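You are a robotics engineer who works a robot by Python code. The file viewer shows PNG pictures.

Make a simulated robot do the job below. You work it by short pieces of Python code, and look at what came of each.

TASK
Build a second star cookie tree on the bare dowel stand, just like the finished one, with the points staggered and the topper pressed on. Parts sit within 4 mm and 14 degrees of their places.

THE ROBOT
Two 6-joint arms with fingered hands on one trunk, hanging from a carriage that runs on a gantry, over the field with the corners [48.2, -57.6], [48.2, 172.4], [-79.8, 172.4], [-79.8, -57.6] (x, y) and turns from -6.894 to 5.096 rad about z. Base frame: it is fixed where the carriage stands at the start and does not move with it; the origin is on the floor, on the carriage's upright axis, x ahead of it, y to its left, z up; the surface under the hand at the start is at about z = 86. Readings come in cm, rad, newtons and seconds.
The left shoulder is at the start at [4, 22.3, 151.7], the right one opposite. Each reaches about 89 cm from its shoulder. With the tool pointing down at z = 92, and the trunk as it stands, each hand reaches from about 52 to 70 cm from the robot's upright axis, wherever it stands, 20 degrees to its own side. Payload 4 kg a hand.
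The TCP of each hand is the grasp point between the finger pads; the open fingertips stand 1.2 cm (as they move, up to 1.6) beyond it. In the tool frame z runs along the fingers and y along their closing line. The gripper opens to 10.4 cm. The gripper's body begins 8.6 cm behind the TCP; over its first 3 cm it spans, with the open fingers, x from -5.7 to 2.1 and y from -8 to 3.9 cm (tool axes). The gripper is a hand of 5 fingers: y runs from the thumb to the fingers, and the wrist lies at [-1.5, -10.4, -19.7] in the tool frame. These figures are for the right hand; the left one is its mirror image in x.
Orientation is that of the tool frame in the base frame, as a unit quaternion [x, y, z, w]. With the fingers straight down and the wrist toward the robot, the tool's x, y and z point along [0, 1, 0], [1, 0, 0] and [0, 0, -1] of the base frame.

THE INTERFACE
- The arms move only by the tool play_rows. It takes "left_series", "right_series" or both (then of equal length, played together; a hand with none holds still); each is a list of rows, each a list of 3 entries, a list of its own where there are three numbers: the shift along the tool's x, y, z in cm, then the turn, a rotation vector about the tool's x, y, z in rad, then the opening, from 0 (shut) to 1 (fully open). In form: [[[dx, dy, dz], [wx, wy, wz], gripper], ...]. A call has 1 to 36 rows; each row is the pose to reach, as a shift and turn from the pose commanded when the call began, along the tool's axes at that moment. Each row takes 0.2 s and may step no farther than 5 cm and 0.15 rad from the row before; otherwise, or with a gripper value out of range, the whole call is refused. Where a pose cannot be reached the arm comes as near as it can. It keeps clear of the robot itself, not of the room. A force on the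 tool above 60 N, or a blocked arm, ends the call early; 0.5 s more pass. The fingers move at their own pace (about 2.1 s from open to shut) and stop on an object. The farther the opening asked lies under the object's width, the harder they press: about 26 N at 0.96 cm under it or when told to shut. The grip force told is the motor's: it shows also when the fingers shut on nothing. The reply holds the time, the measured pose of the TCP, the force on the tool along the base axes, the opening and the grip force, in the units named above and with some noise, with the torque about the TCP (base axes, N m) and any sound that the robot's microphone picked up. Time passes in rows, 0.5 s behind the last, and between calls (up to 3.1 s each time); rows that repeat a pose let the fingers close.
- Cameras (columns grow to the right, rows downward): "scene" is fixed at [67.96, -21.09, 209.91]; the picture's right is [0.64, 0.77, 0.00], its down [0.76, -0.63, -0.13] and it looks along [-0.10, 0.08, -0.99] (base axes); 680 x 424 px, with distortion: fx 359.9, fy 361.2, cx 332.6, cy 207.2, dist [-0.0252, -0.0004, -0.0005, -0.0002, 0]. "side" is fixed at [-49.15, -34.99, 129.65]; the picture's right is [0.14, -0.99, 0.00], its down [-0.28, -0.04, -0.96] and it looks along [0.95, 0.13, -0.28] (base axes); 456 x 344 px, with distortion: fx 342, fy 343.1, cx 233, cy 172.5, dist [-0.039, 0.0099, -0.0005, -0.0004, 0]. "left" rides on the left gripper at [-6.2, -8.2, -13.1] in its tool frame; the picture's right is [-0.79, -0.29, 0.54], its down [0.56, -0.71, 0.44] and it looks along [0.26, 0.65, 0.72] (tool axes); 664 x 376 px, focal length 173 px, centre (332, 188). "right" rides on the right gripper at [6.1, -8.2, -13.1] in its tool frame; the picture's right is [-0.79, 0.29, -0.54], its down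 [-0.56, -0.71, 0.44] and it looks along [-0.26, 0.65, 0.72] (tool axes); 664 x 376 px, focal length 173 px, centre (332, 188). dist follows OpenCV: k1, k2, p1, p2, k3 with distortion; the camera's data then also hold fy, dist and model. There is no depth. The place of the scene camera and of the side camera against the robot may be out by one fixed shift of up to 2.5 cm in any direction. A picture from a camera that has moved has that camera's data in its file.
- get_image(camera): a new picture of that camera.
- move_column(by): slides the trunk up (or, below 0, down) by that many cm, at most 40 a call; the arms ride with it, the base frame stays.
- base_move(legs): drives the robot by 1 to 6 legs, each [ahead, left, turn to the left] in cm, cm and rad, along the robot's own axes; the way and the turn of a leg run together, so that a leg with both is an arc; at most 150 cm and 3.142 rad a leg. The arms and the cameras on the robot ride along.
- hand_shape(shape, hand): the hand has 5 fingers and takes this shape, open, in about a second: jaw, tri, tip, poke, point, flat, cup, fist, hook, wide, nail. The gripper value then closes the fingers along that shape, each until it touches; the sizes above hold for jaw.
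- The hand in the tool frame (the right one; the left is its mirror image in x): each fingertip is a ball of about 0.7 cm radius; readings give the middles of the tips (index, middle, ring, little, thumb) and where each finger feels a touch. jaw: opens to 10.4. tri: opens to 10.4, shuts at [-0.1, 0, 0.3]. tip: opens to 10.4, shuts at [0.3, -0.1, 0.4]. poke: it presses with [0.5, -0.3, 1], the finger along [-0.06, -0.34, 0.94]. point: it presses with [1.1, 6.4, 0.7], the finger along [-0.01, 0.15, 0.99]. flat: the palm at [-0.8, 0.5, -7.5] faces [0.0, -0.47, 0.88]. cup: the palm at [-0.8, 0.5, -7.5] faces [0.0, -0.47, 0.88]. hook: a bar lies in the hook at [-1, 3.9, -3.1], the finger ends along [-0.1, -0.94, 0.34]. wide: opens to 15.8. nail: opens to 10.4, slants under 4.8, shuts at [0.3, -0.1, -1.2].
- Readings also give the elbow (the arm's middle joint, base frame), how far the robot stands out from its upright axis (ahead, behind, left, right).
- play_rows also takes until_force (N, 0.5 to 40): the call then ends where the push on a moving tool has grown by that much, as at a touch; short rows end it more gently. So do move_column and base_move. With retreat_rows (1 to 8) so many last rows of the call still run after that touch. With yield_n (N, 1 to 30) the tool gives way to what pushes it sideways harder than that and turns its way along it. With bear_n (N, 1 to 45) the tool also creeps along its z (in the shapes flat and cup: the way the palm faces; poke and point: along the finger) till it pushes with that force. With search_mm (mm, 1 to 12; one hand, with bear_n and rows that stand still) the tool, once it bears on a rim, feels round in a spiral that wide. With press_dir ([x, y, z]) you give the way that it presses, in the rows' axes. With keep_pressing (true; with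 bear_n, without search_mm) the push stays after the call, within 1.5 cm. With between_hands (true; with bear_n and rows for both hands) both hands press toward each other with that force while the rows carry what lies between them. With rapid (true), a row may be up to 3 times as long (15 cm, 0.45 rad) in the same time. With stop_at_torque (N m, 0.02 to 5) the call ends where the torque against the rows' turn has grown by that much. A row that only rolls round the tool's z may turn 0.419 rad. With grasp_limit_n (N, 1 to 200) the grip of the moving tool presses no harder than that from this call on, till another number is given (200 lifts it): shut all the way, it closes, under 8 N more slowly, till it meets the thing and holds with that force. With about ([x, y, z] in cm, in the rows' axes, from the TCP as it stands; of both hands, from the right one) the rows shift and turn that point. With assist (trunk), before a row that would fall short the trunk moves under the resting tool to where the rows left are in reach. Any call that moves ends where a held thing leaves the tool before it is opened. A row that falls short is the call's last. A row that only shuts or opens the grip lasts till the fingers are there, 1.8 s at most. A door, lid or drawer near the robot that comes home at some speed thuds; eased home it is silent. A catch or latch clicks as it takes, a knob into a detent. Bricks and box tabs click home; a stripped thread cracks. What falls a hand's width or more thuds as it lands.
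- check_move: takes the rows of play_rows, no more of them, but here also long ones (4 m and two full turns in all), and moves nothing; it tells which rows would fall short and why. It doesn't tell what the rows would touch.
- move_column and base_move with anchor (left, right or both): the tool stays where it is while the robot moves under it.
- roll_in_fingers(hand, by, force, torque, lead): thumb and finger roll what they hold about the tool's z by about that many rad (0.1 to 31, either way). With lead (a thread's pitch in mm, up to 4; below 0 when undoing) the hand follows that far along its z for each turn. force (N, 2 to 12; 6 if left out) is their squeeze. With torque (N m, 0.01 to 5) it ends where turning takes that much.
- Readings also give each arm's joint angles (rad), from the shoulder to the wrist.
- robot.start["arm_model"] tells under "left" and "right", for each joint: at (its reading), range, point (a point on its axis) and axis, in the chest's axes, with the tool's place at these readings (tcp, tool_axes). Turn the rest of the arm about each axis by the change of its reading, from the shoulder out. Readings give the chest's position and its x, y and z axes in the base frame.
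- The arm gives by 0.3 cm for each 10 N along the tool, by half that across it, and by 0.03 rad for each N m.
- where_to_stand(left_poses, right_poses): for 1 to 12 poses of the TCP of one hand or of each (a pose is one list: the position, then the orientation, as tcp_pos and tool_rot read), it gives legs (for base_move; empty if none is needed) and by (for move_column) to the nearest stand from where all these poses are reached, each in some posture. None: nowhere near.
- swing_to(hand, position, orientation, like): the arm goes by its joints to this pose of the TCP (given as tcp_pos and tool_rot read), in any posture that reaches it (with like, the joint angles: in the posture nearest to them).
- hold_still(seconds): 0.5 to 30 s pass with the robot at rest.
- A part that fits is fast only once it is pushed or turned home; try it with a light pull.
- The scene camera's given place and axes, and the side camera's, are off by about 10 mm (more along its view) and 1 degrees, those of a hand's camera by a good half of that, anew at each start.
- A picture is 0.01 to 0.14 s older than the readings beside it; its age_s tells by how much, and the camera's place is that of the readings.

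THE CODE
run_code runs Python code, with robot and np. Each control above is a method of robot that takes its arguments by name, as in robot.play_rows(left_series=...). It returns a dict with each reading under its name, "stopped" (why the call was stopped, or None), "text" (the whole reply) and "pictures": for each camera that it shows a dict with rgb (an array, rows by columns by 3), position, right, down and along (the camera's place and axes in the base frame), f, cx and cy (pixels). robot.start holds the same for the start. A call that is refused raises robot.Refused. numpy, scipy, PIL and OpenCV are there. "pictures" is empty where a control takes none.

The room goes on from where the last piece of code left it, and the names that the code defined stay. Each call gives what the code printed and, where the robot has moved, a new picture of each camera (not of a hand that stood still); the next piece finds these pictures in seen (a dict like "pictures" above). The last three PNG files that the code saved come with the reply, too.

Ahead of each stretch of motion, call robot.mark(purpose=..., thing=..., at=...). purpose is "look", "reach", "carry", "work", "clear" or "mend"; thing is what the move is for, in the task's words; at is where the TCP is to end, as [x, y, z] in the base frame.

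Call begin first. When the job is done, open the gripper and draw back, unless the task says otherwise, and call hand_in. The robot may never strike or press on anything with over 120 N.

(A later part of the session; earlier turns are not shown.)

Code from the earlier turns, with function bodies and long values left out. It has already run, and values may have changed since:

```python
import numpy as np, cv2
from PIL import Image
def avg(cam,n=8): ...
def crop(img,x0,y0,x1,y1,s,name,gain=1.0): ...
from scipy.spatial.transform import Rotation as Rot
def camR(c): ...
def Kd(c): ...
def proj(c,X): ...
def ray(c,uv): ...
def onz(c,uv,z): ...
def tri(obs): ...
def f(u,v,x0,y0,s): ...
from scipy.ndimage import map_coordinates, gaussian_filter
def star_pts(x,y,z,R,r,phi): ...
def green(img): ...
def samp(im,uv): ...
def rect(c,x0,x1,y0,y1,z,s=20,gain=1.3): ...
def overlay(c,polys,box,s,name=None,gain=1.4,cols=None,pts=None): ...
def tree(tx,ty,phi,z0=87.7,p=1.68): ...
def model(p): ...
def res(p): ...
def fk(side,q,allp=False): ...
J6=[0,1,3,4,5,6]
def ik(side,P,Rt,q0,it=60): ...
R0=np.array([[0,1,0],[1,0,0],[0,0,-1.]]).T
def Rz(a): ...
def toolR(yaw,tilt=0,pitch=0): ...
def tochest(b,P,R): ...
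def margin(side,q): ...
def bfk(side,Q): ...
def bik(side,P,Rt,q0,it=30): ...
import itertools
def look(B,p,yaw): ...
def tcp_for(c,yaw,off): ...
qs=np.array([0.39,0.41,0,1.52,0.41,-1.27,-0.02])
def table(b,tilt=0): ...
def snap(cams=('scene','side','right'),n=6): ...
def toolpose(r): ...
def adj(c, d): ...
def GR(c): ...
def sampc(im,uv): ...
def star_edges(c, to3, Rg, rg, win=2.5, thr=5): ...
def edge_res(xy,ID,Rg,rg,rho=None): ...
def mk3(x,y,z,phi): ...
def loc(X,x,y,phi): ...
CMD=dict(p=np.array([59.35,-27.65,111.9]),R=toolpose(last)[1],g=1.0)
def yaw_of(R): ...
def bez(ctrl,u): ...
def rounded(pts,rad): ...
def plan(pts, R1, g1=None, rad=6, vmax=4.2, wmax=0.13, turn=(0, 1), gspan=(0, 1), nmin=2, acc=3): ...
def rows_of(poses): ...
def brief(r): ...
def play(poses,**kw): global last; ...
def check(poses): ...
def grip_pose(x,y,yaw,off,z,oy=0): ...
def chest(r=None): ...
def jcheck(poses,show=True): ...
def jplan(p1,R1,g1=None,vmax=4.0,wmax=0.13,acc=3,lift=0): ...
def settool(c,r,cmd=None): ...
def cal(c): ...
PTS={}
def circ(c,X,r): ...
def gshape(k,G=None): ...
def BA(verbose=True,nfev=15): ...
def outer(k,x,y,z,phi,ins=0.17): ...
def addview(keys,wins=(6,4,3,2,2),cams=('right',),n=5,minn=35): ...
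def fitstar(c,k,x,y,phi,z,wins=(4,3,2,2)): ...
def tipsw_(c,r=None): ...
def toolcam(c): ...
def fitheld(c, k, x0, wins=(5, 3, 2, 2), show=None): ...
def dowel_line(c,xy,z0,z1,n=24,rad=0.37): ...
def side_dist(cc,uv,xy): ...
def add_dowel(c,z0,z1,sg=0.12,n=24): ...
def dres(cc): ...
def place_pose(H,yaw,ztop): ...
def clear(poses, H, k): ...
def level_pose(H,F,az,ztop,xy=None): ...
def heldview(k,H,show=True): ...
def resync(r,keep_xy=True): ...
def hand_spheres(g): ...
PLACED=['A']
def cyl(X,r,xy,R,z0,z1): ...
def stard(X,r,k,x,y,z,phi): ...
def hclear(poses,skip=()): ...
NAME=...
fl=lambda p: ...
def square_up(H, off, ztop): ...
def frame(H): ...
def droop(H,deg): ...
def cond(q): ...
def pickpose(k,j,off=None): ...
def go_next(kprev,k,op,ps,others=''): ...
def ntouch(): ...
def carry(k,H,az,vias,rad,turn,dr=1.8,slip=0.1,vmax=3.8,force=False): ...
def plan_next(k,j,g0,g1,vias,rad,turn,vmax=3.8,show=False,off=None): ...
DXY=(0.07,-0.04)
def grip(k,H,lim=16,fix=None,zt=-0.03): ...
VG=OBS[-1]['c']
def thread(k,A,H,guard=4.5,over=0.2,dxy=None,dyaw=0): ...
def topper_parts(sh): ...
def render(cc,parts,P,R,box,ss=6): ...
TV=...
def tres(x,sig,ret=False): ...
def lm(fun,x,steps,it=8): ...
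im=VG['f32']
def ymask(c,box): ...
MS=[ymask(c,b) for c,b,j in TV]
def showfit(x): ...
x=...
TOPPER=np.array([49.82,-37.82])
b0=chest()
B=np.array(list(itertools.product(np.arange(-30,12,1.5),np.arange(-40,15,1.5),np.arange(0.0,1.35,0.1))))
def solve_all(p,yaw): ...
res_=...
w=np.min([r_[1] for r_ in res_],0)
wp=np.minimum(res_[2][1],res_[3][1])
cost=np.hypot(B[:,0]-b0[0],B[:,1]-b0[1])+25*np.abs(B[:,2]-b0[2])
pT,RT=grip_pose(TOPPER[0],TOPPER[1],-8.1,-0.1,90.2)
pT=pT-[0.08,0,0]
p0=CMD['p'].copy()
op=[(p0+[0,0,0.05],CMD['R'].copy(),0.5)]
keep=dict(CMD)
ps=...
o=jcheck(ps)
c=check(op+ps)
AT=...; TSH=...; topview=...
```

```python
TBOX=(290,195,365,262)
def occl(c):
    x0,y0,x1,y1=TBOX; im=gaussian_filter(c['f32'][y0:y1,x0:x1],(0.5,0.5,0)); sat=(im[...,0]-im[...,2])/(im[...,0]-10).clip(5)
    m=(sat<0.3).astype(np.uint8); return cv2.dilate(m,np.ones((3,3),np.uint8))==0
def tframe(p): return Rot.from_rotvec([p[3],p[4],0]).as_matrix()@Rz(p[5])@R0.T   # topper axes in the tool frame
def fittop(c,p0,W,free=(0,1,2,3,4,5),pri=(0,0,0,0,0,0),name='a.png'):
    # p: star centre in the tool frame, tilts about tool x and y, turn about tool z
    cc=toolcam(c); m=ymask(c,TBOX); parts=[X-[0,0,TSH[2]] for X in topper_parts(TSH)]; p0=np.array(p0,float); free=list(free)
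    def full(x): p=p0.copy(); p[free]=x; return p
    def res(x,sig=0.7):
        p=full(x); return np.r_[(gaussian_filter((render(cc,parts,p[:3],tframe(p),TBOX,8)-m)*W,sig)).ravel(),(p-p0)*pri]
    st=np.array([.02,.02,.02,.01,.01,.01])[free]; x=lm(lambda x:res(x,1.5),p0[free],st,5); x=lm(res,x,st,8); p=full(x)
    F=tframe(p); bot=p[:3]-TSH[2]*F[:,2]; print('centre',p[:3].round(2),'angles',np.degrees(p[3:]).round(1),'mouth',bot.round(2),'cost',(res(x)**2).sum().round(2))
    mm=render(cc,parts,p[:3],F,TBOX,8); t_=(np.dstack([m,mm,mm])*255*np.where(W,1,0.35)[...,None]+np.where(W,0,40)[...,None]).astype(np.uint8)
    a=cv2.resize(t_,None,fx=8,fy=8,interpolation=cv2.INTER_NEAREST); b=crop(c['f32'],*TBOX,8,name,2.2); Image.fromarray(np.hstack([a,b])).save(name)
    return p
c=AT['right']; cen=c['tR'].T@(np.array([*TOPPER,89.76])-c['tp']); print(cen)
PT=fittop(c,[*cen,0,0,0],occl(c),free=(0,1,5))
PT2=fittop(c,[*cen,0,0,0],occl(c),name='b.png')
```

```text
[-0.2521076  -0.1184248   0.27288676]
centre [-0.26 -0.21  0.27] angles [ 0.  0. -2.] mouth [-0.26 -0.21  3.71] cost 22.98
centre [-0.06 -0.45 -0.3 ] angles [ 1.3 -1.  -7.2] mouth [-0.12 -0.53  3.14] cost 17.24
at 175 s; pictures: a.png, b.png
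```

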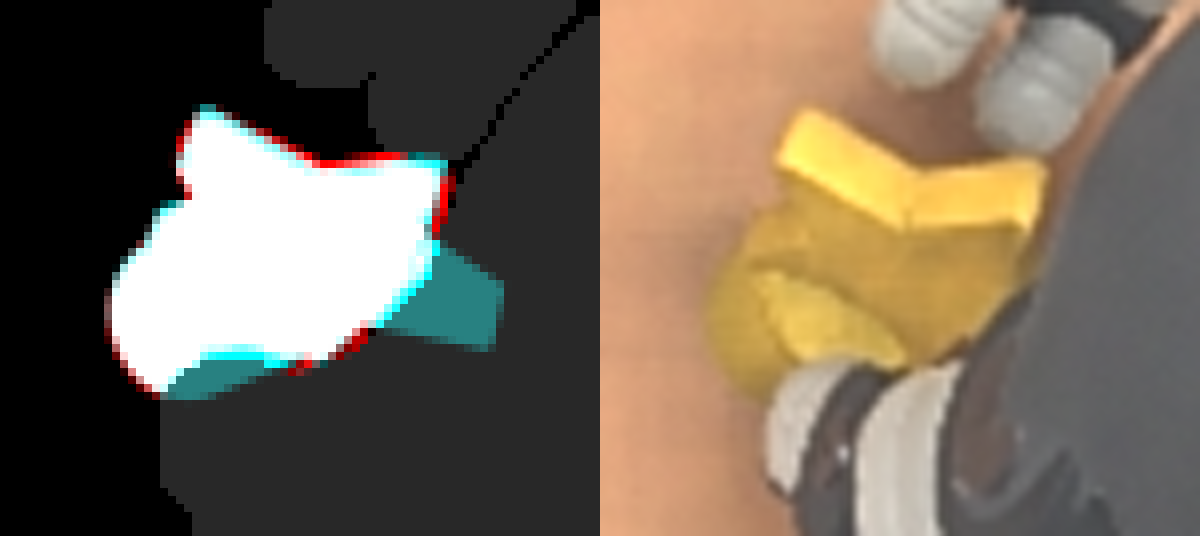

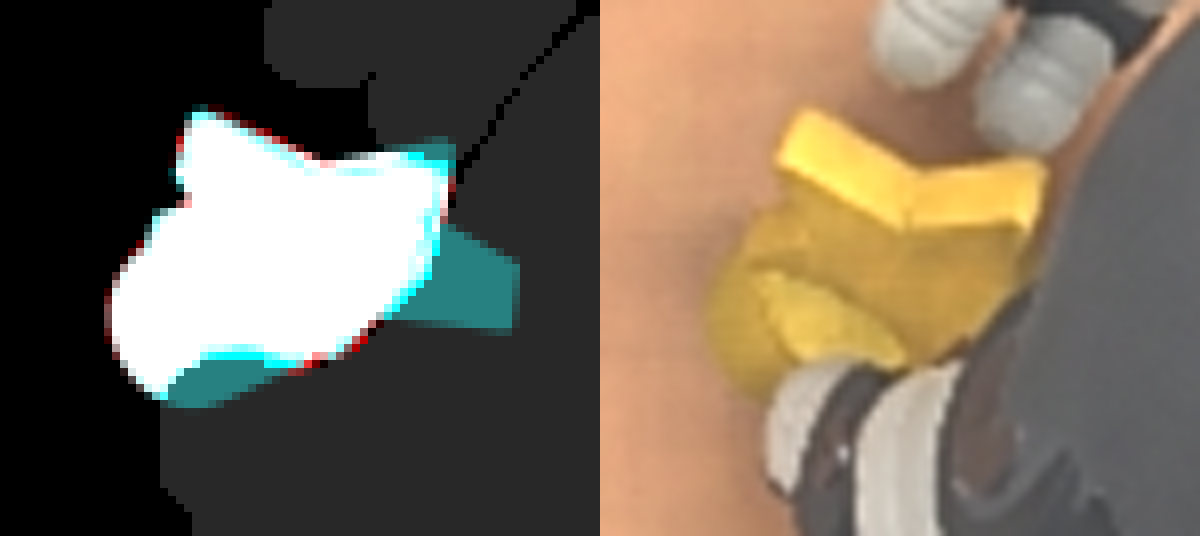

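```python
d=np.array([-0.1,-0.15,0]); p=CMD['p']+CMD['R']@d
r=play([(p,CMD['R'],0.27),(p,CMD['R'],0.0)],grasp_limit_n=7)
AT2=addview('',cams=('right','side'),n=5); c=AT2['right']
zc=(c['tR'].T@(np.array([*TOPPER,89.76])-c['tp'])); print(zc)
WT=occl(c); PT=fittop(c,[-0.16,-0.06,zc[2],0,0,0],WT,free=(0,1,3,4,5),pri=(0,0,0,10,10,20))
```

```text
t 176.8 stop None tcp [ 49.71 -37.84  90.15] cmd [ 49.59 -37.8   90.2 ] yaw -8.2 roterr [ 0.15 -0.17 -0.09] F [0.8, 0.6, 0.3] T [-0.01, 0.01, 0.02] w 0.37 gf 7.1 chest [-2.76, -31.65, 151.76]
    right_fingertips: [[0.57, 0.68, 0.32], [-0.97, 0.69, 0.45], [-2.56, -0.72, -5.66], [-4.24, -0.97, -6.3], [0.01, -1.26, 0.31]]
    right_touch: [[0.58, 0.25, 0.45], [-0.99, 0.23, 0.4], -, -, [-0.03, -0.63, 0.29]]
    right_joint angles: [-0.473, 0.288, 0.0, 1.641, -0.429, -0.956, 1.44]
    right joints allow a turn about the tool's z of: [1.92, -3.84]
tcp [ 49.71 -37.84  90.15] from camera [ 49.68 -37.8   90.03] rot diff [ 0.07 -0.12 -0.02]
[0.01927111 0.12161051 0.33020565]
centre [-0.05 -0.38  0.33] angles [-1.5 -0.7  0.8] mouth [-0.09 -0.29  3.77] cost 16.25
at 177 s; pictures: scene, right, side, a.png
```

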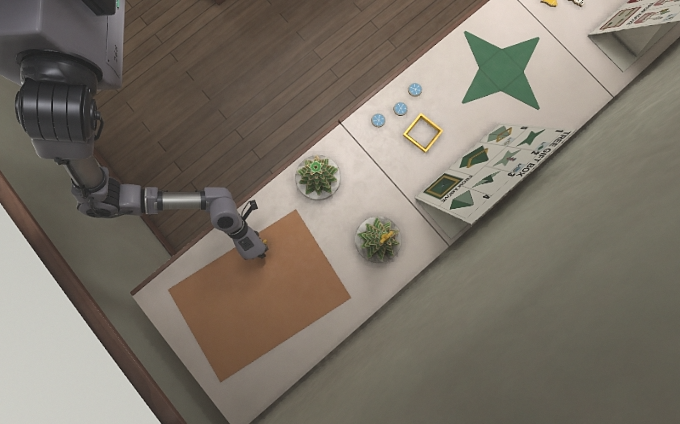

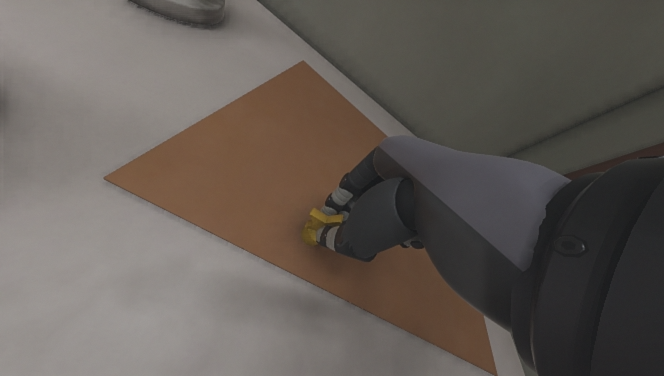

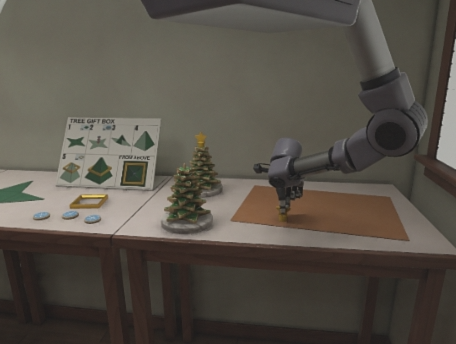

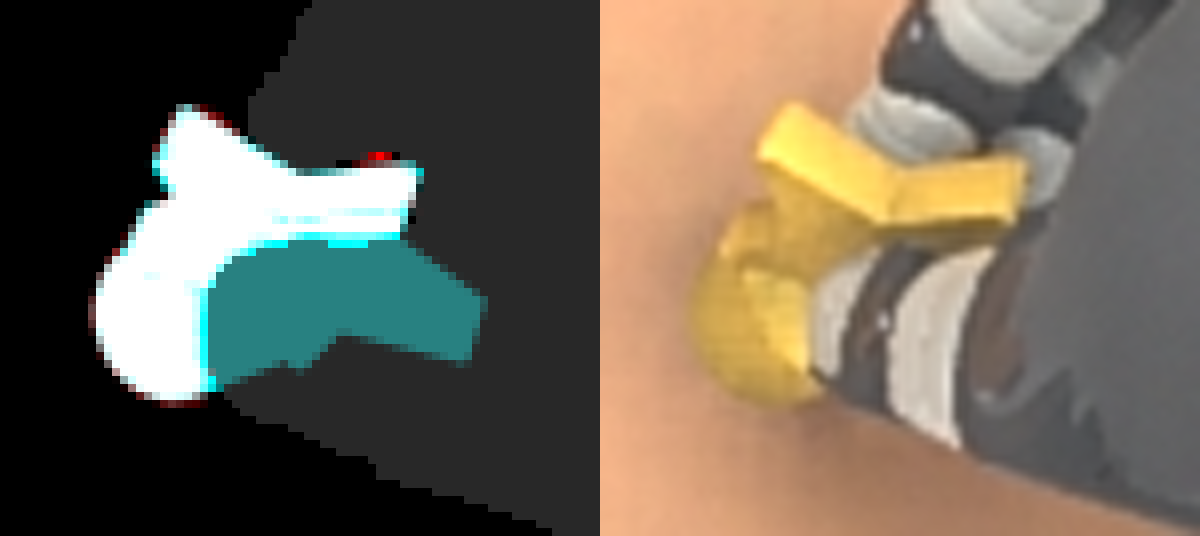

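```python
L=robot.get_image(camera='left')['pictures']['left']
for uv in ((260,312),(150,330),(285,375)): print(uv,onz(L,uv,0).round(0),onz(L,uv,90).round(0))
Image.fromarray(np.clip(L['rgb']*2.0,0,255).astype(np.uint8)).save('a.png')
bn=(-8,-30,1.15,151.76)
for z in (110.5,107.2):
    q,e=ik('right',*tochest(bn,[44.6,-8.3,z],toolR(-3)),qs); print(q[J6].round(2),e,cond(q))
b=chest(); w=bn[2]-b[2]; dl=Rz(b[2])[:2,:2].T@(np.array(bn[:2])-b[:2])
M=np.array([[np.sin(w)/w,-(1-np.cos(w))/w],[(1-np.cos(w))/w,np.sin(w)/w]]); vleg=np.linalg.solve(M,dl); print(vleg,w)
p0=CMD['p'].copy(); ps=plan([p0+[0,0,5],np.array([50.2,-35.5,104.])],toolR(-12),rad=3,turn=(0.3,1),vmax=3.2,acc=3); jcheck(ps); check(ps)
```

```text
(260, 312) [[-97. 156.  -0.]] [[-28.  66.  90.]]
(150, 330) [[-248.  336.    0.]] [[-70. 117.  90.]]
(285, 375) [[-105.  106.   -0.]] [[-30.  52.  90.]]
[ 0.02  0.1   1.95 -0.51 -1.71  1.07] 2.9702534446596456e-05 11.774422685925742
[-0.01  0.09  1.88 -0.51 -1.61  1.13] 3.9748902848455834e-05 12.631994289152308
[-1.2709034   5.35755562] 0.23434448911458872
ik err 0.01 max dq 0.1 q1 range 0.29 0.4 elbow min 1.66 wrist -1.44 -0.97
8 every row is in reach
right fingertips at the last pose, as now bent (base frame): [[51.1, -35.0, 103.6], [50.8, -36.6, 103.6], [49.1, -37.9, 109.7], [48.5, -39.4, 110.3], [49.1, -35.2, 103.7]]
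at 177 s; pictures: scene, side, a.png
```

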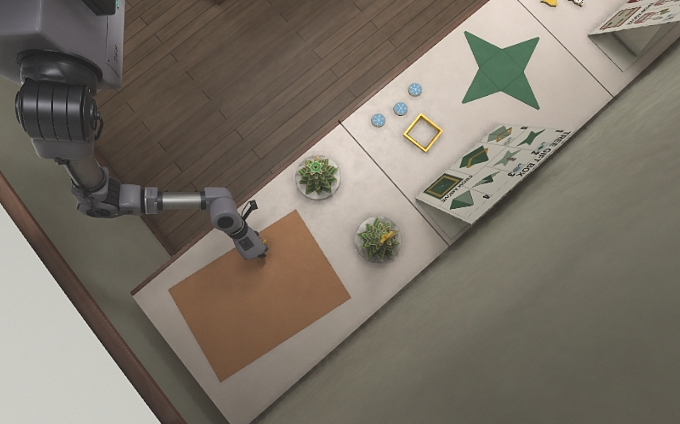

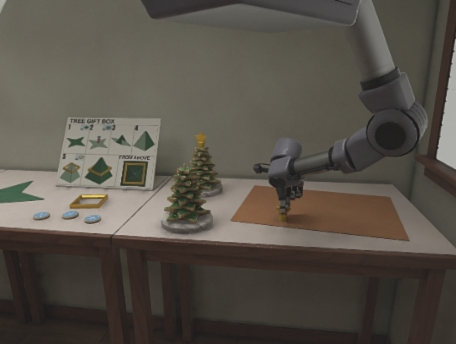

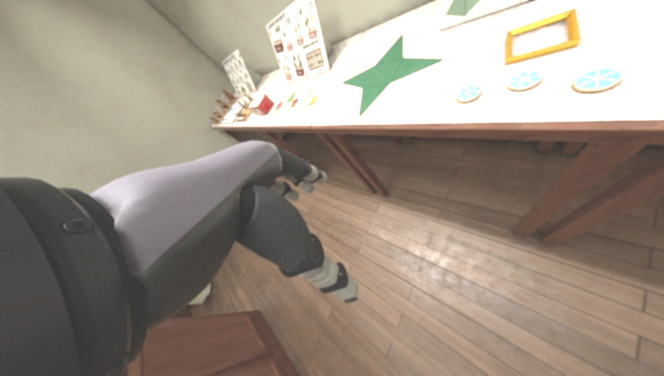

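```python
robot.mark(purpose='carry',thing='topper',at=[44.6,-8.3,107.2])
r=play(ps,grasp_limit_n=22); b_old=chest()
r=robot.base_move(legs=[[float(vleg[0]),float(vleg[1]),float(w)]]); last=r; b_new=chest()
dRb=Rz(b_new[2]-b_old[2]); CMD['p']=dRb@(CMD['p']-[b_old[0],b_old[1],0])+[b_new[0],b_new[1],0]; CMD['R']=dRb@CMD['R']; brief(r); print(b_new)
AT3=addview('',cams=('right','side'),n=5); c=AT3['right']
Image.fromarray(np.hstack([crop(AT2['right']['f32'],*TBOX,8,'x.png',2.2),crop(c['f32'],*TBOX,8,'x.png',2.0)])).save('a.png')
```

```text
t 178.9 stop None tcp [ 50.24 -35.57 103.83] cmd [ 50.2 -35.5 104. ] yaw -11.9 roterr [-0.11 -0.23  0.14] F [0.5, -0.4, 0.1] T [0.02, -0.01, 0.03] w 0.13 gf 22.2 chest [-2.76, -31.65, 151.76]
    right_fingertips: [[0.57, 0.68, 0.32], [-0.95, 0.64, 0.39], [-2.7, -0.49, -6.47], [-4.24, -0.83, -6.96], [0.02, -0.97, 0.35]]
    right_touch: [[0.56, 0.28, 0.44], [-1.02, 0.16, 0.32], -, -, [0.03, -0.48, 0.3]]
    right_joint angles: [-0.49, 0.408, 0.0, 2.108, -0.276, -1.433, 1.37]
    right joints allow a turn about the tool's z of: [0.873, -1.047]
t 180.2 stop None tcp [ 44.5  -21.6  103.95] cmd [ 44.37 -21.5  104.  ] yaw 1.5 roterr [ 0.08 -0.24  0.11] F [-0.4, 0.0, -0.1] T [0.02, -0.01, 0.05] w 0.14 gf 22.4 chest [-8.05, -29.98, 151.7]
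    right_fingertips: [[0.57, 0.68, 0.32], [-0.95, 0.64, 0.39], [-2.72, -0.41, -6.52], [-4.3, -0.68, -7.02], [0.01, -0.98, 0.17]]
    right_touch: [[0.59, 0.32, 0.47], [-1.05, 0.19, 0.24], -, -, [0.01, -0.57, 0.25]]
    right_joint angles: [-0.489, 0.408, 0.0, 2.108, -0.276, -1.433, 1.368]
(-8.05, -29.98, np.float64(1.1486628320666827), 151.7)
tcp [ 44.5  -21.6  103.95] from camera [ 44.45 -21.58 103.86] rot diff [ 0.07 -0.05  0.02]
at 180 s; pictures: scene, right, left, side, x.png, a.png
```

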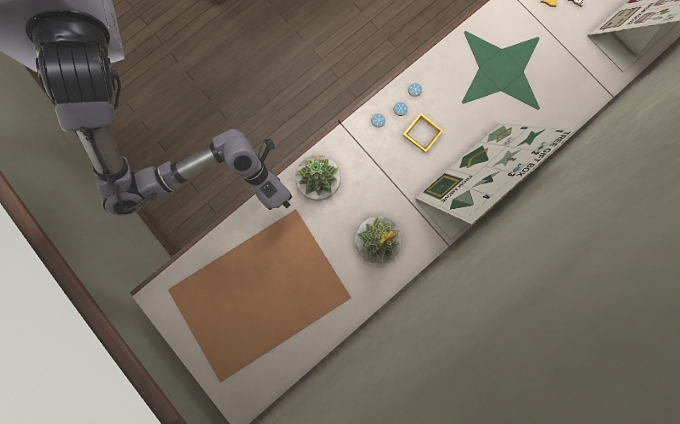

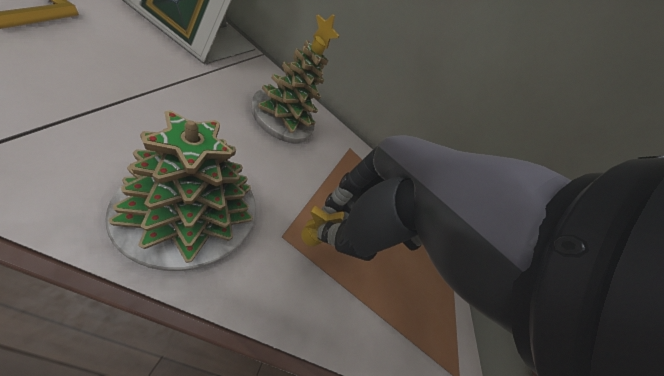

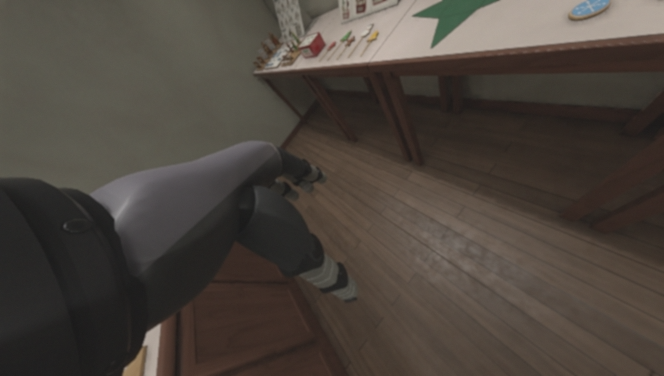

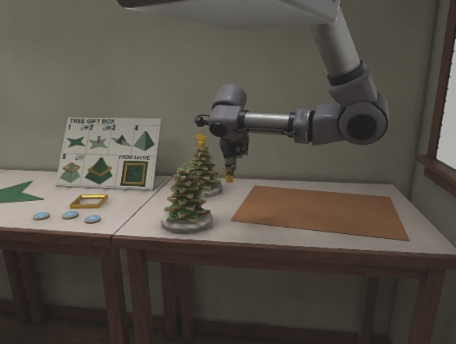

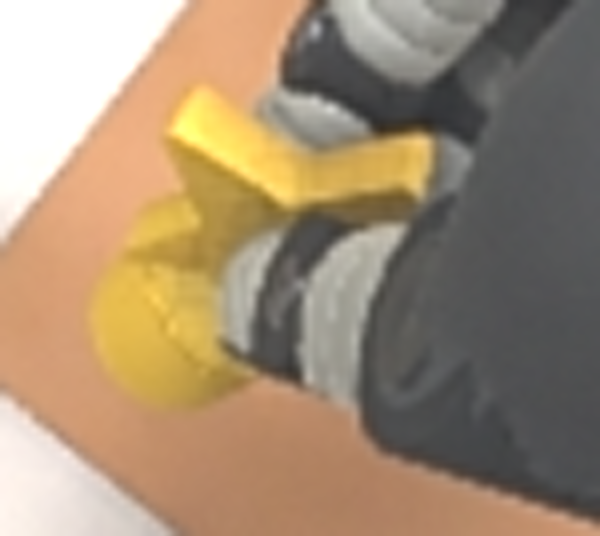

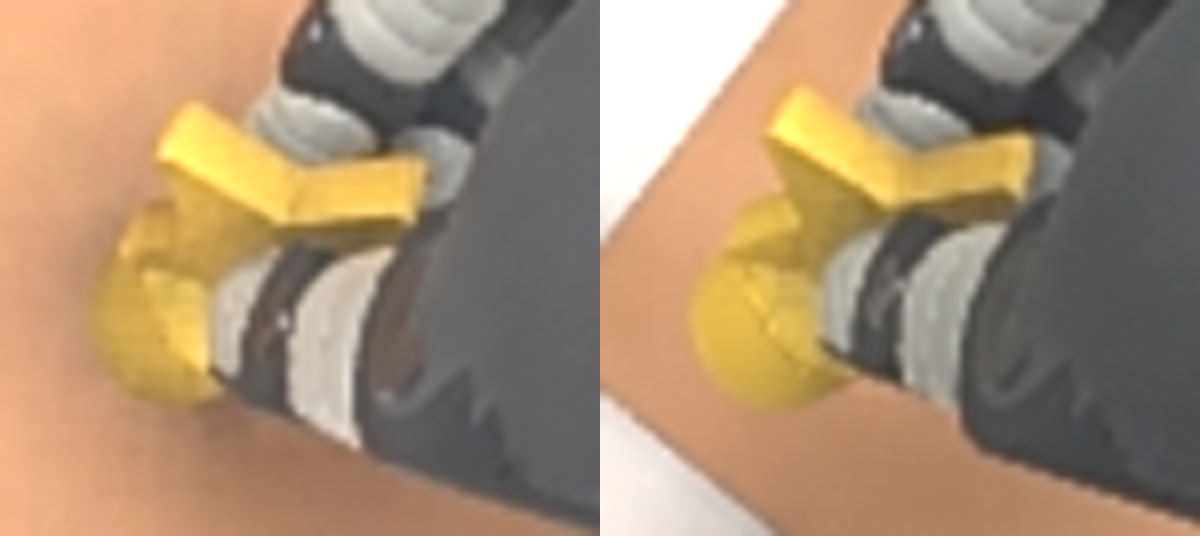

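```python
c=AT3['right']; W3=occl(c)
PT3=fittop(c,[-0.05,-0.2,0.33,0.03,0,0],W3,free=(0,1,3,4,5),pri=(0,0,0,3,3,10))
PT4=fittop(c,PT3,W3,pri=(0,0,3,3,3,10),name='x.png')
cc=cal(c); o=fitstar(c,'I',44.33,-8.39,0.0,103.43,wins=(6,4,3,2)); print(o['p'].round(2),np.degrees(o['p'][2]),o['n'],o['rms'])
a_=np.linspace(0,2*np.pi,30); D_=PTS['dow'][:2]+DXY
rings=[np.c_[D_[0]+r_*np.cos(a_),D_[1]+r_*np.sin(a_),np.full(30,z_)] for r_,z_ in ((0.2,105.0),(0.375,104.5),(0.47,103.35))]
Rg,rg=gshape('I'); overlay(cc,rings+[star_pts(*D_,103.43,Rg,rg,0.0)],(135,100,245,180),10,'b.png',gain=2.0)
```

```text
centre [-0.06 -0.23  0.33] angles [ 2.9 -1.   3.2] mouth [-0.12 -0.4   3.77] cost 10.95
centre [-0.11 -0.14  0.5 ] angles [ 3.3 -0.9  4. ] mouth [-0.17 -0.34  3.93] cost 10.06
[44.22 -8.42  0.03 -0.  ] 1.6109989134693783 66 0.15916513182418643
at 180 s; pictures: a.png, x.png, b.png
```

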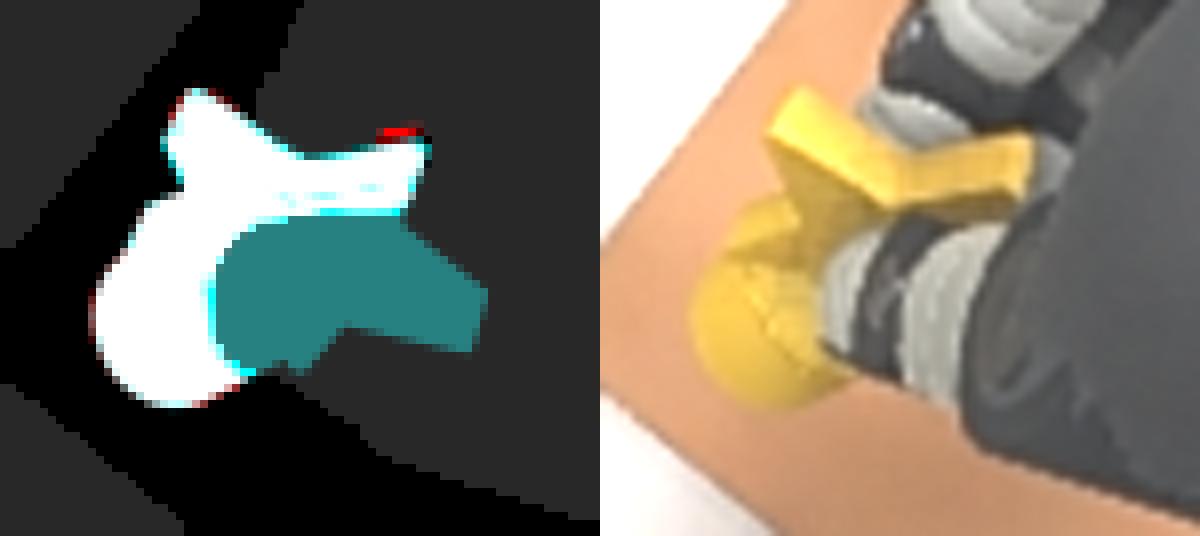

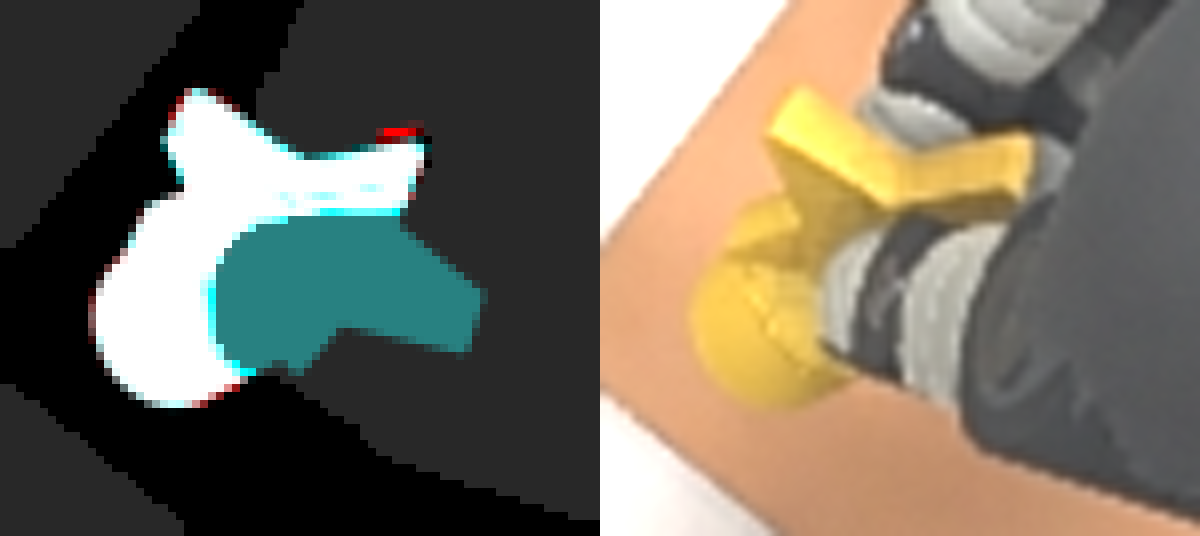

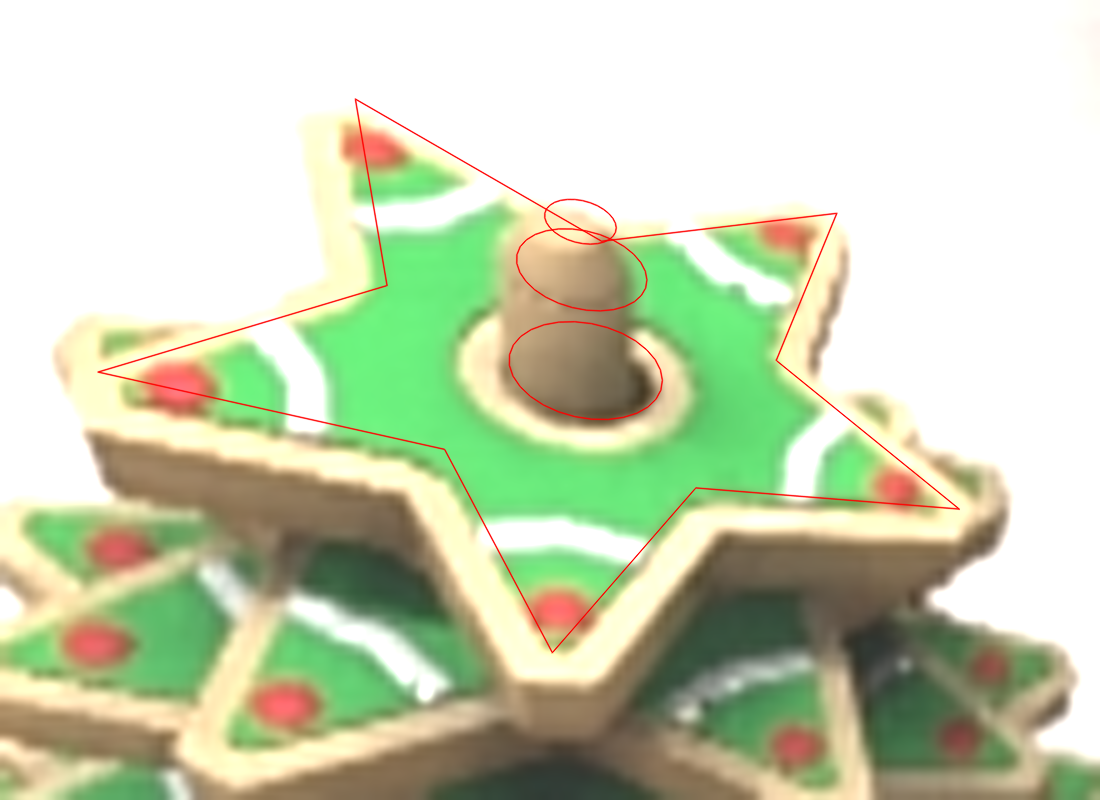

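```python
PTm=np.array([-0.08,-0.18,0.38,np.radians(3.0),np.radians(-0.7),np.radians(3.3)]); FT=tframe(PTm); mouth=PTm[:3]-TSH[2]*FT[:,2]; print(mouth)
DT=np.array([44.27,-8.38]); RT=Rz(np.radians(-3))@FT.T; pT=np.array([*DT,105.75])-RT@mouth-[0.1,-0.03,-0.05]; print(pT)
p0=CMD['p'].copy(); ps=plan([pT+[0,-7,1.0],pT+[0,0,1.0],pT],RT,rad=[4,1.0],turn=(0,0.7),vmax=2.6,acc=3); o=jcheck(ps); c=check(ps)
print([ (round(float(np.hypot(*(p[:2]-DT))),1),round(float(p[2]-3.8),1)) for p,R,g in ps])
if 'fall short' not in c['text']:
    r=play(ps); AT4=addview('',cams=('right','side','scene'),n=6); c=AT4['right']
    mw=c['tp']+c['tR']@mouth; print('mouth - dowel',(mw-[*DT,105]).round(2),'lean',np.degrees((c['tR']@FT)[:2,2]).round(1))
    topview(AT4,mw,c['tR']@FT)
    Image.fromarray(np.hstack([crop(AT4['side']['f32'],170,130,205,180,14,'x.png',1.8),crop(c['f32'],280,190,355,278,8,'x.png',2.0)[:700]])).save('b.png')
```

```text
[-0.12200728 -0.36003121  3.81502899]
[ 44.32944413  -8.27386798 109.62984803]
ik err 0.01 max dq 0.08 q1 range 0.07 0.4 elbow min 1.96 wrist -1.65 -1.45
10 every row is in reach
right fingertips at the last pose, as now bent (base frame): [[45.1, -7.7, 109.2], [45.1, -9.3, 109.2], [43.7, -11.1, 116.0], [43.4, -12.8, 116.5], [43.4, -8.4, 109.3]]
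[(12.9, 100.5), (12.1, 101.3), (10.7, 102.7), (9.1, 104.4), (7.3, 105.8), (5.1, 106.6), (2.8, 106.8), (0.8, 106.8), (0.1, 106.2), (0.1, 105.8)]
t 183.4 stop None tcp [ 44.39  -8.48 109.51] cmd [ 44.33  -8.27 109.63] yaw 0.5 roterr [ 0.01 -0.    0.27] F [0.2, 0.2, 0.3] T [0.01, 0.02, -0.03] w 0.14 gf 21.8 chest [-8.06, -29.97, 151.69]
    right_fingertips: [[0.57, 0.68, 0.32], [-0.95, 0.64, 0.39], [-2.72, -0.41, -6.52], [-4.3, -0.68, -7.02], [0.01, -0.98, 0.17]]
    right_touch: [[0.54, 0.36, 0.4], [-1.05, 0.16, 0.39], -, -, [0.03, -0.44, 0.33]]
    right_joint angles: [-0.031, 0.079, 0.0, 1.958, -0.545, -1.593, 1.052]
    right joints allow a turn about the tool's z of: [0.698, -2.967]
tcp [ 44.39  -8.48 109.51] from camera [ 44.32  -8.39 109.39] rot diff [-0.18 -0.09  0.12]
mouth - dowel [-0.08 -0.12  0.62] lean [ 0.  -0.1]
at 183 s; pictures: scene, right, side, a.png, x.png, b.png
```

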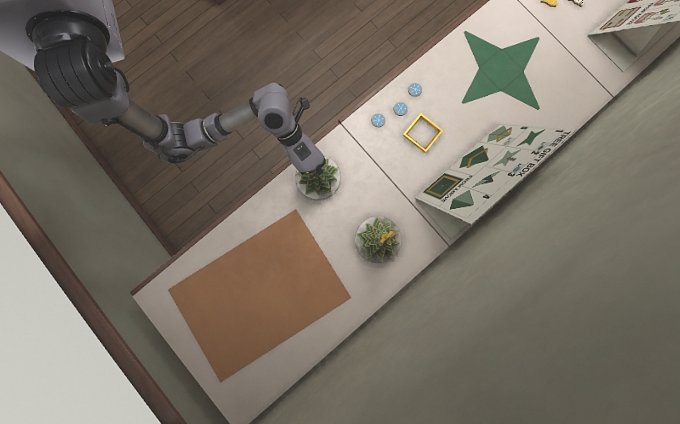

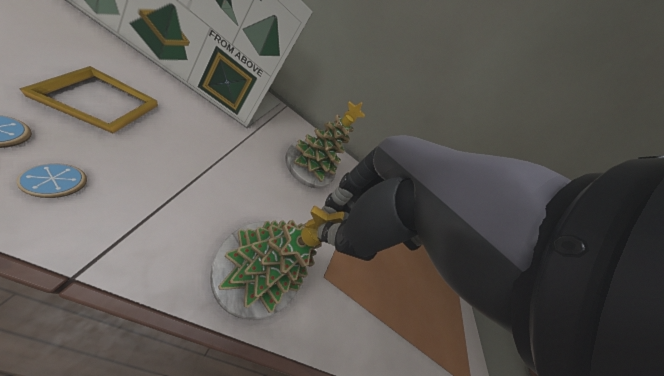

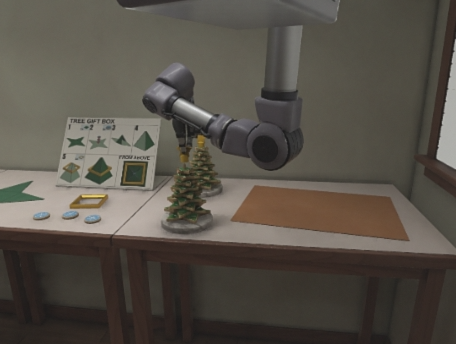

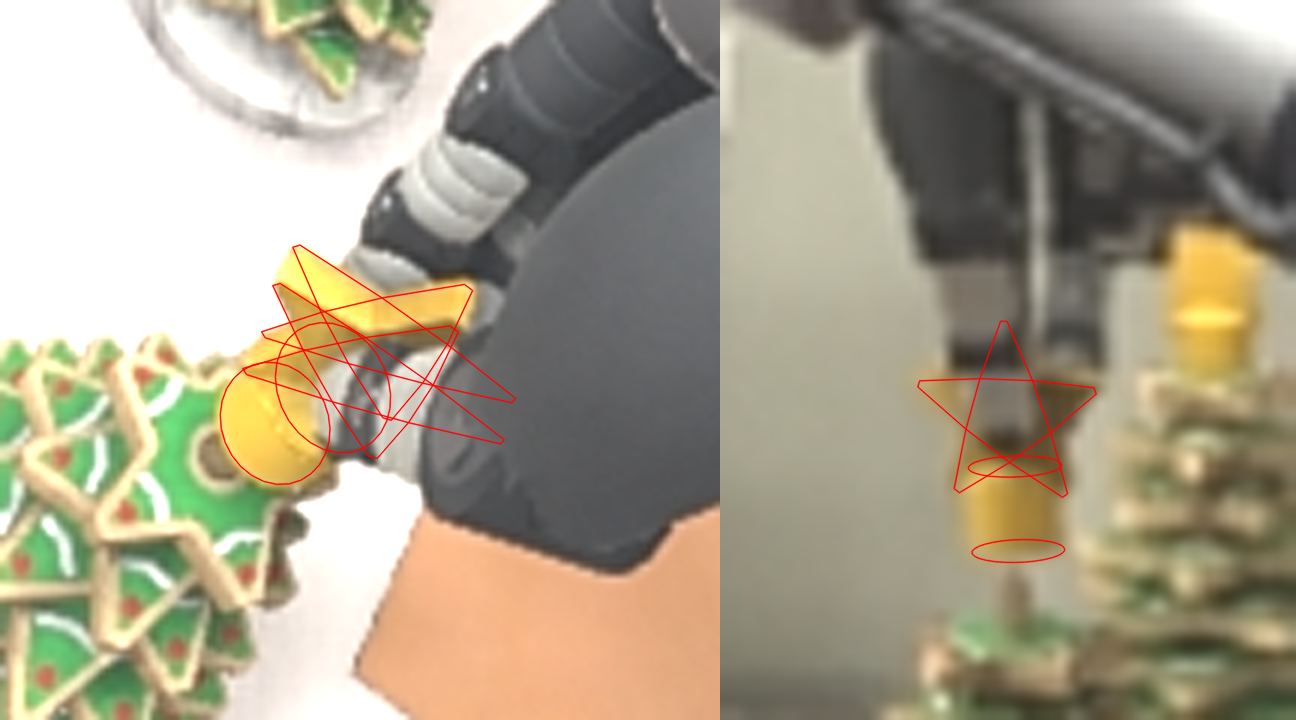

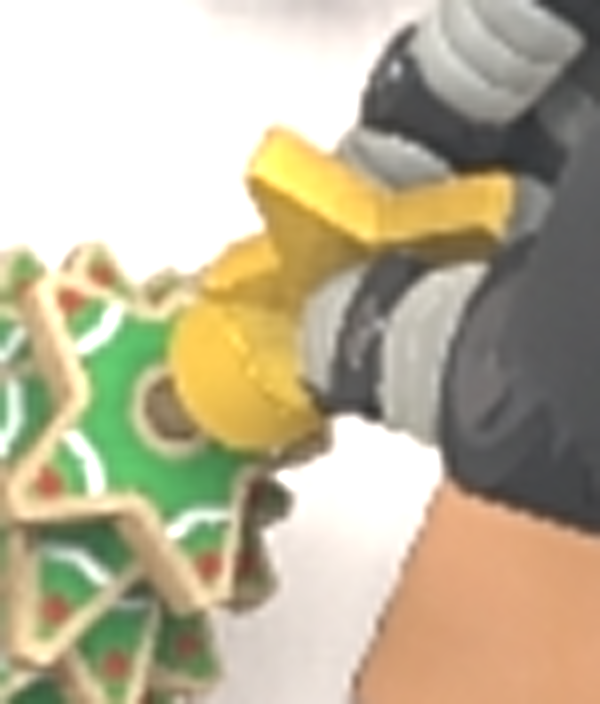

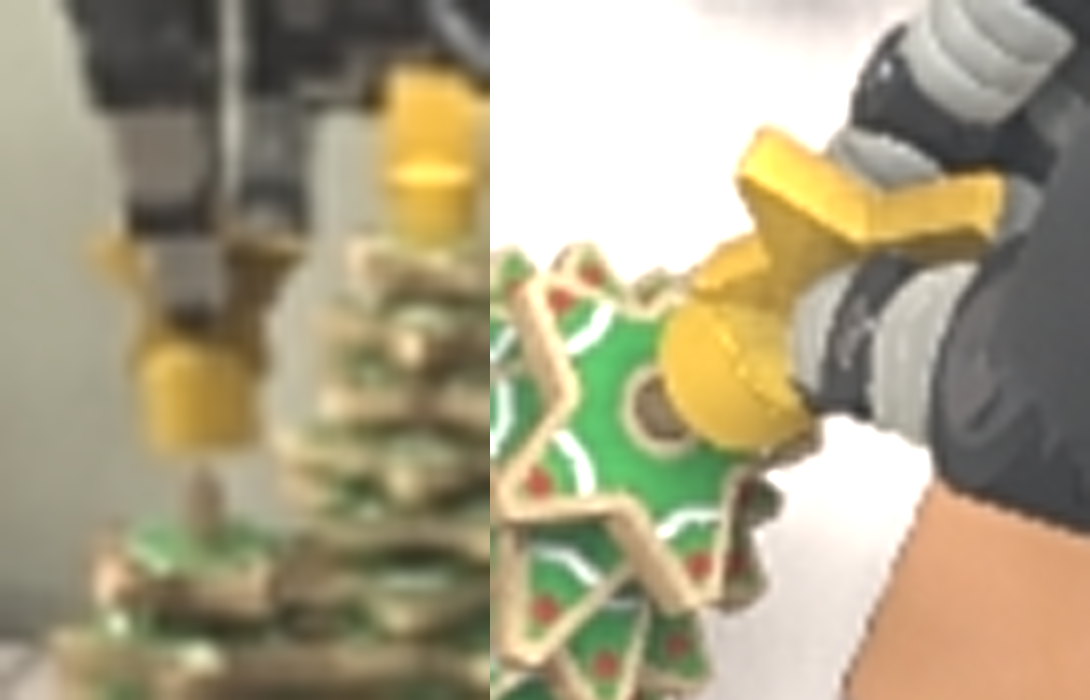

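```python
c=AT4['right']; o=fitstar(c,'I',44.24,-8.42,0.03,103.43,wins=(2,2,1.5)); print('top cookie',o['p'].round(2),o['n'],round(o['rms'],2),'mouth',mw.round(2))
S_=avg('side',12); S_['name']='side'; cs=cal(S_); g=S_['f32'][...,2]
def centre(z,half):
    ys=np.arange(-half,half+.001,0.02); X=np.c_[np.full(len(ys),44.27),-8.38+ys,np.full(len(ys),z)]; uv=proj(cs,X)
    pr=map_coordinates(g,[uv[:,1],uv[:,0]],order=3); bg=np.linspace(pr[:8].mean(),pr[-8:].mean(),len(pr)); w=np.clip(bg-pr,0,None); w=np.minimum(w,0.6*w.max())
    return round(float((w*ys).sum()/w.sum()),3)
print('cap',[centre(z,1.9) for z in (105.7,106.0,106.3,106.6)],'dowel',[centre(z,1.1) for z in (104.7,104.5,104.3)])
```

```text
top cookie [44.1  -8.46  0.03 -0.02] 41 0.17 mouth [ 44.19  -8.5  105.62]
cap [-0.115, -0.084, -0.041, -0.028] dowel [0.042, 0.034, 0.03]
at 183 s; pictures: none, as the robot has not moved
```

```python
p=CMD['p']+[-0.02,0.07,0]
ps=[(p-[0,0,d],CMD['R'],0.0) for d in np.arange(0.15,2.15,0.15)]
r=play(ps,until_force=4)
if r['stopped']: resync(r)
def topstate(name='b.png'):
    A=addview('',cams=('right','side'),n=6); c=A['right']; mw=c['tp']+c['tR']@mouth; print('mouth if unslipped',mw.round(2))
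    Image.fromarray(np.hstack([crop(A['side']['f32'],170,130,215,180,14,'x.png',1.8),crop(c['f32'],280,190,355,278,8,'x.png',2.0)[:700]])).save(name); return A
AT5=topstate()
```

```text
t 186.7 stop None tcp [ 44.4   -8.25 107.43] cmd [ 44.31  -8.2  107.53] yaw 0.5 roterr [ 0.01 -0.    0.27] F [-1.4, -1.1, 1.4] T [0.02, -0.01, -0.03] w 0.12 gf 21.8 chest [-8.05, -29.97, 151.7]
    right_fingertips: [[0.57, 0.68, 0.32], [-0.95, 0.64, 0.39], [-2.72, -0.41, -6.52], [-4.3, -0.68, -7.02], [0.03, -1.05, 0.38]]
    right_touch: [[0.58, 0.29, 0.35], [-1.01, 0.2, 0.29], -, -, [-0.02, -0.52, 0.28]]
    right_joint angles: [-0.049, 0.072, 0.0, 1.906, -0.553, -1.534, 1.087]
    right joints allow a turn about the tool's z of: [0.873, -2.967]
    heard: snap
tcp [ 44.4   -8.25 107.43] from camera [ 44.39  -8.25 107.44] rot diff [-0.06 -0.07  0.1 ]
mouth if unslipped [ 44.24  -8.32 103.61]
at 187 s; pictures: scene, right, side, x.png, b.png
```

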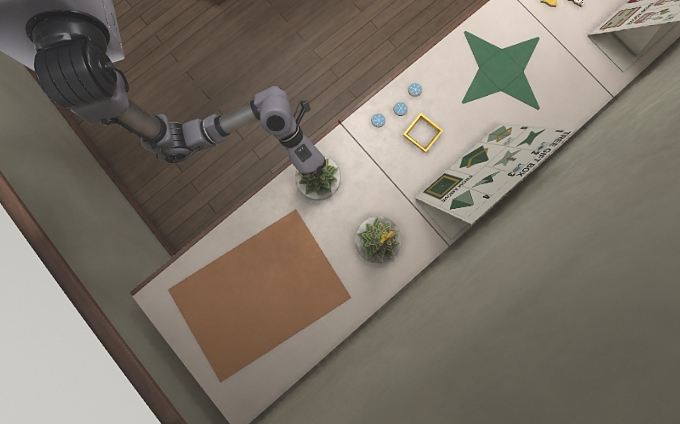

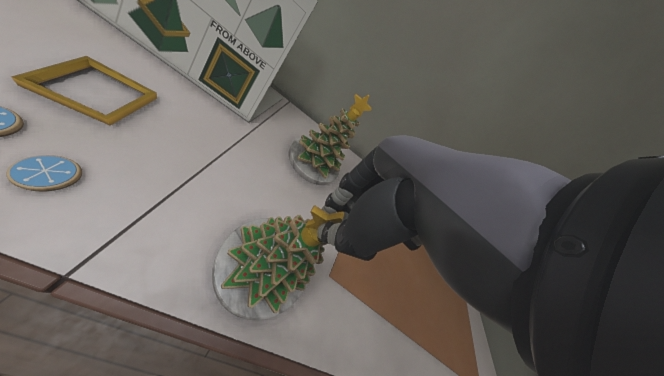

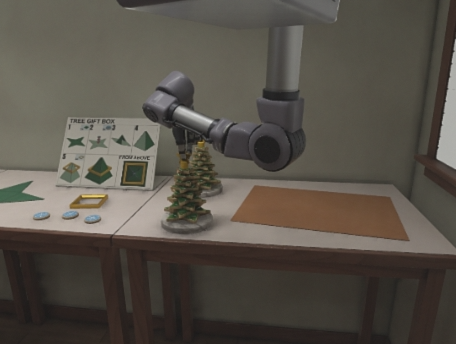

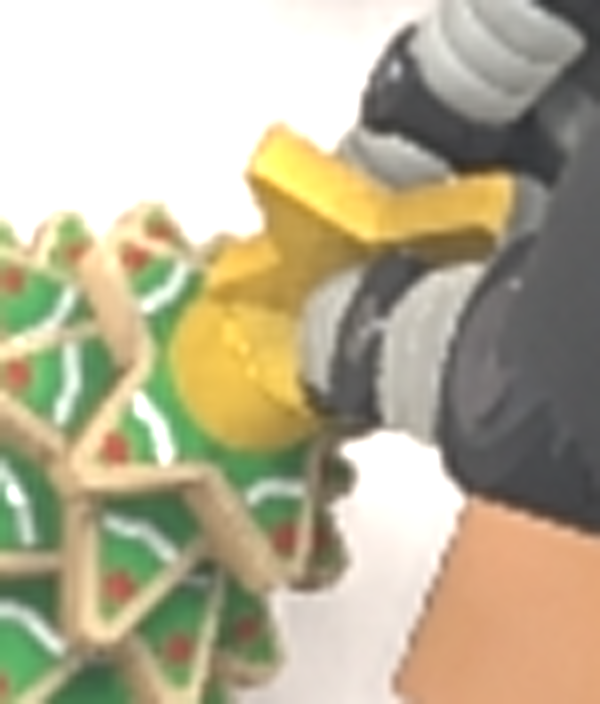

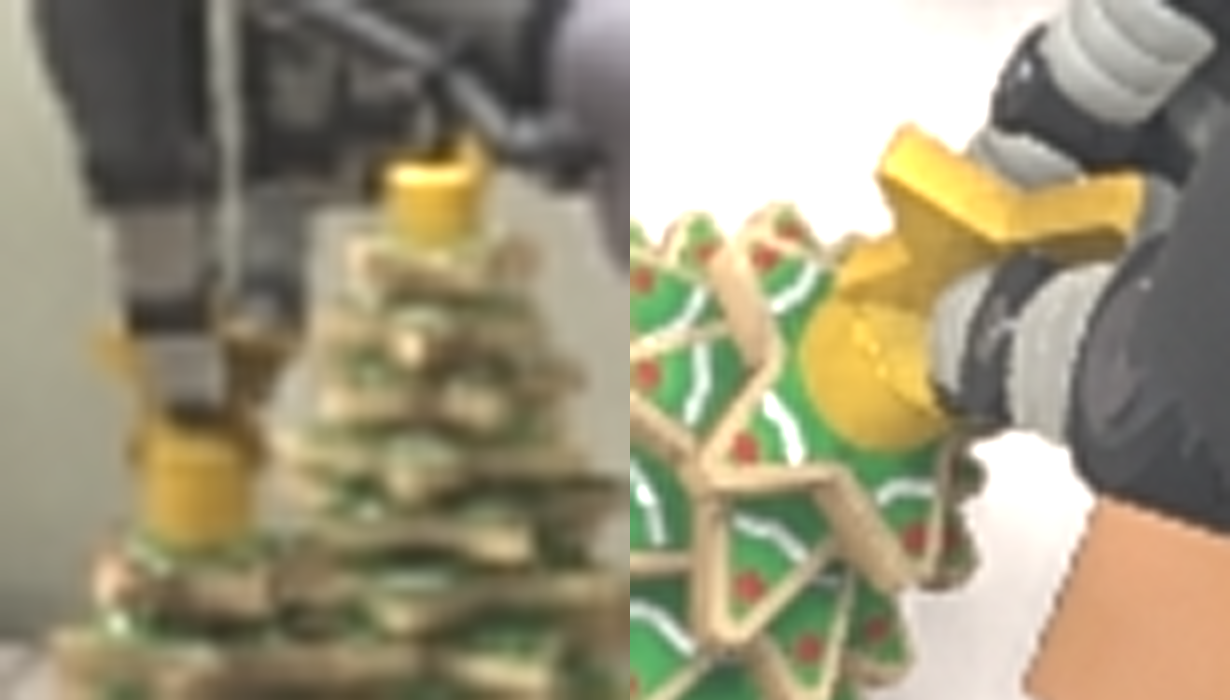

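```python
robot.mark(purpose='work',thing='topper',at=[44.4,-8.3,107.1])
p=CMD['p']+[-0.03,-0.03,0]; zc0=CMD['p'][2]
ps=[(p-[0,0,d],CMD['R'],0.0) for d in np.arange(0.12,0.85,0.12)]
r=play(ps,until_force=9)
if r['stopped']: resync(r)
AT6=topstate()
```

```text
t 188.5 stop stopped in row 6 (right hand): the force on the tool changed by as much as was asked; the commanded pose now lies on the row's line, as far along as the tool got tcp [ 44.65  -8.36 107.45] cmd [ 44.28  -8.23 106.69] yaw 0.4 roterr [ 0.18 -0.16  0.11] F [-1.6, -0.9, 1.9] T [-0.02, 0.01, -0.02] w 0.13 gf 22.0 chest [-8.06, -29.98, 151.69]
    right_fingertips: [[0.62, 0.57, 0.39], [-1.08, 0.69, 0.32], [-2.72, -0.41, -6.52], [-4.3, -0.68, -7.02], [0.03, -1.05, 0.38]]
    right_touch: [[0.54, 0.23, 0.42], [-1.01, 0.06, 0.31], -, -, [-0.01, -0.49, 0.32]]
    right_joint angles: [-0.051, 0.07, 0.0, 1.906, -0.557, -1.529, 1.091]
    right joints allow a turn about the tool's z of: [0.873, -2.967]
    stopped in row 6 (right hand): the force on the tool changed by as much as was asked; the commanded pose now lies on the row's line, as far along as the tool got
tcp [ 44.65  -8.36 107.45] from camera [ 44.42  -8.25 107.36] rot diff [-0.08  0.1  -0.03]
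mouth if unslipped [ 44.39  -8.37 103.58]
at 188 s; pictures: scene, side, x.png, b.png
```

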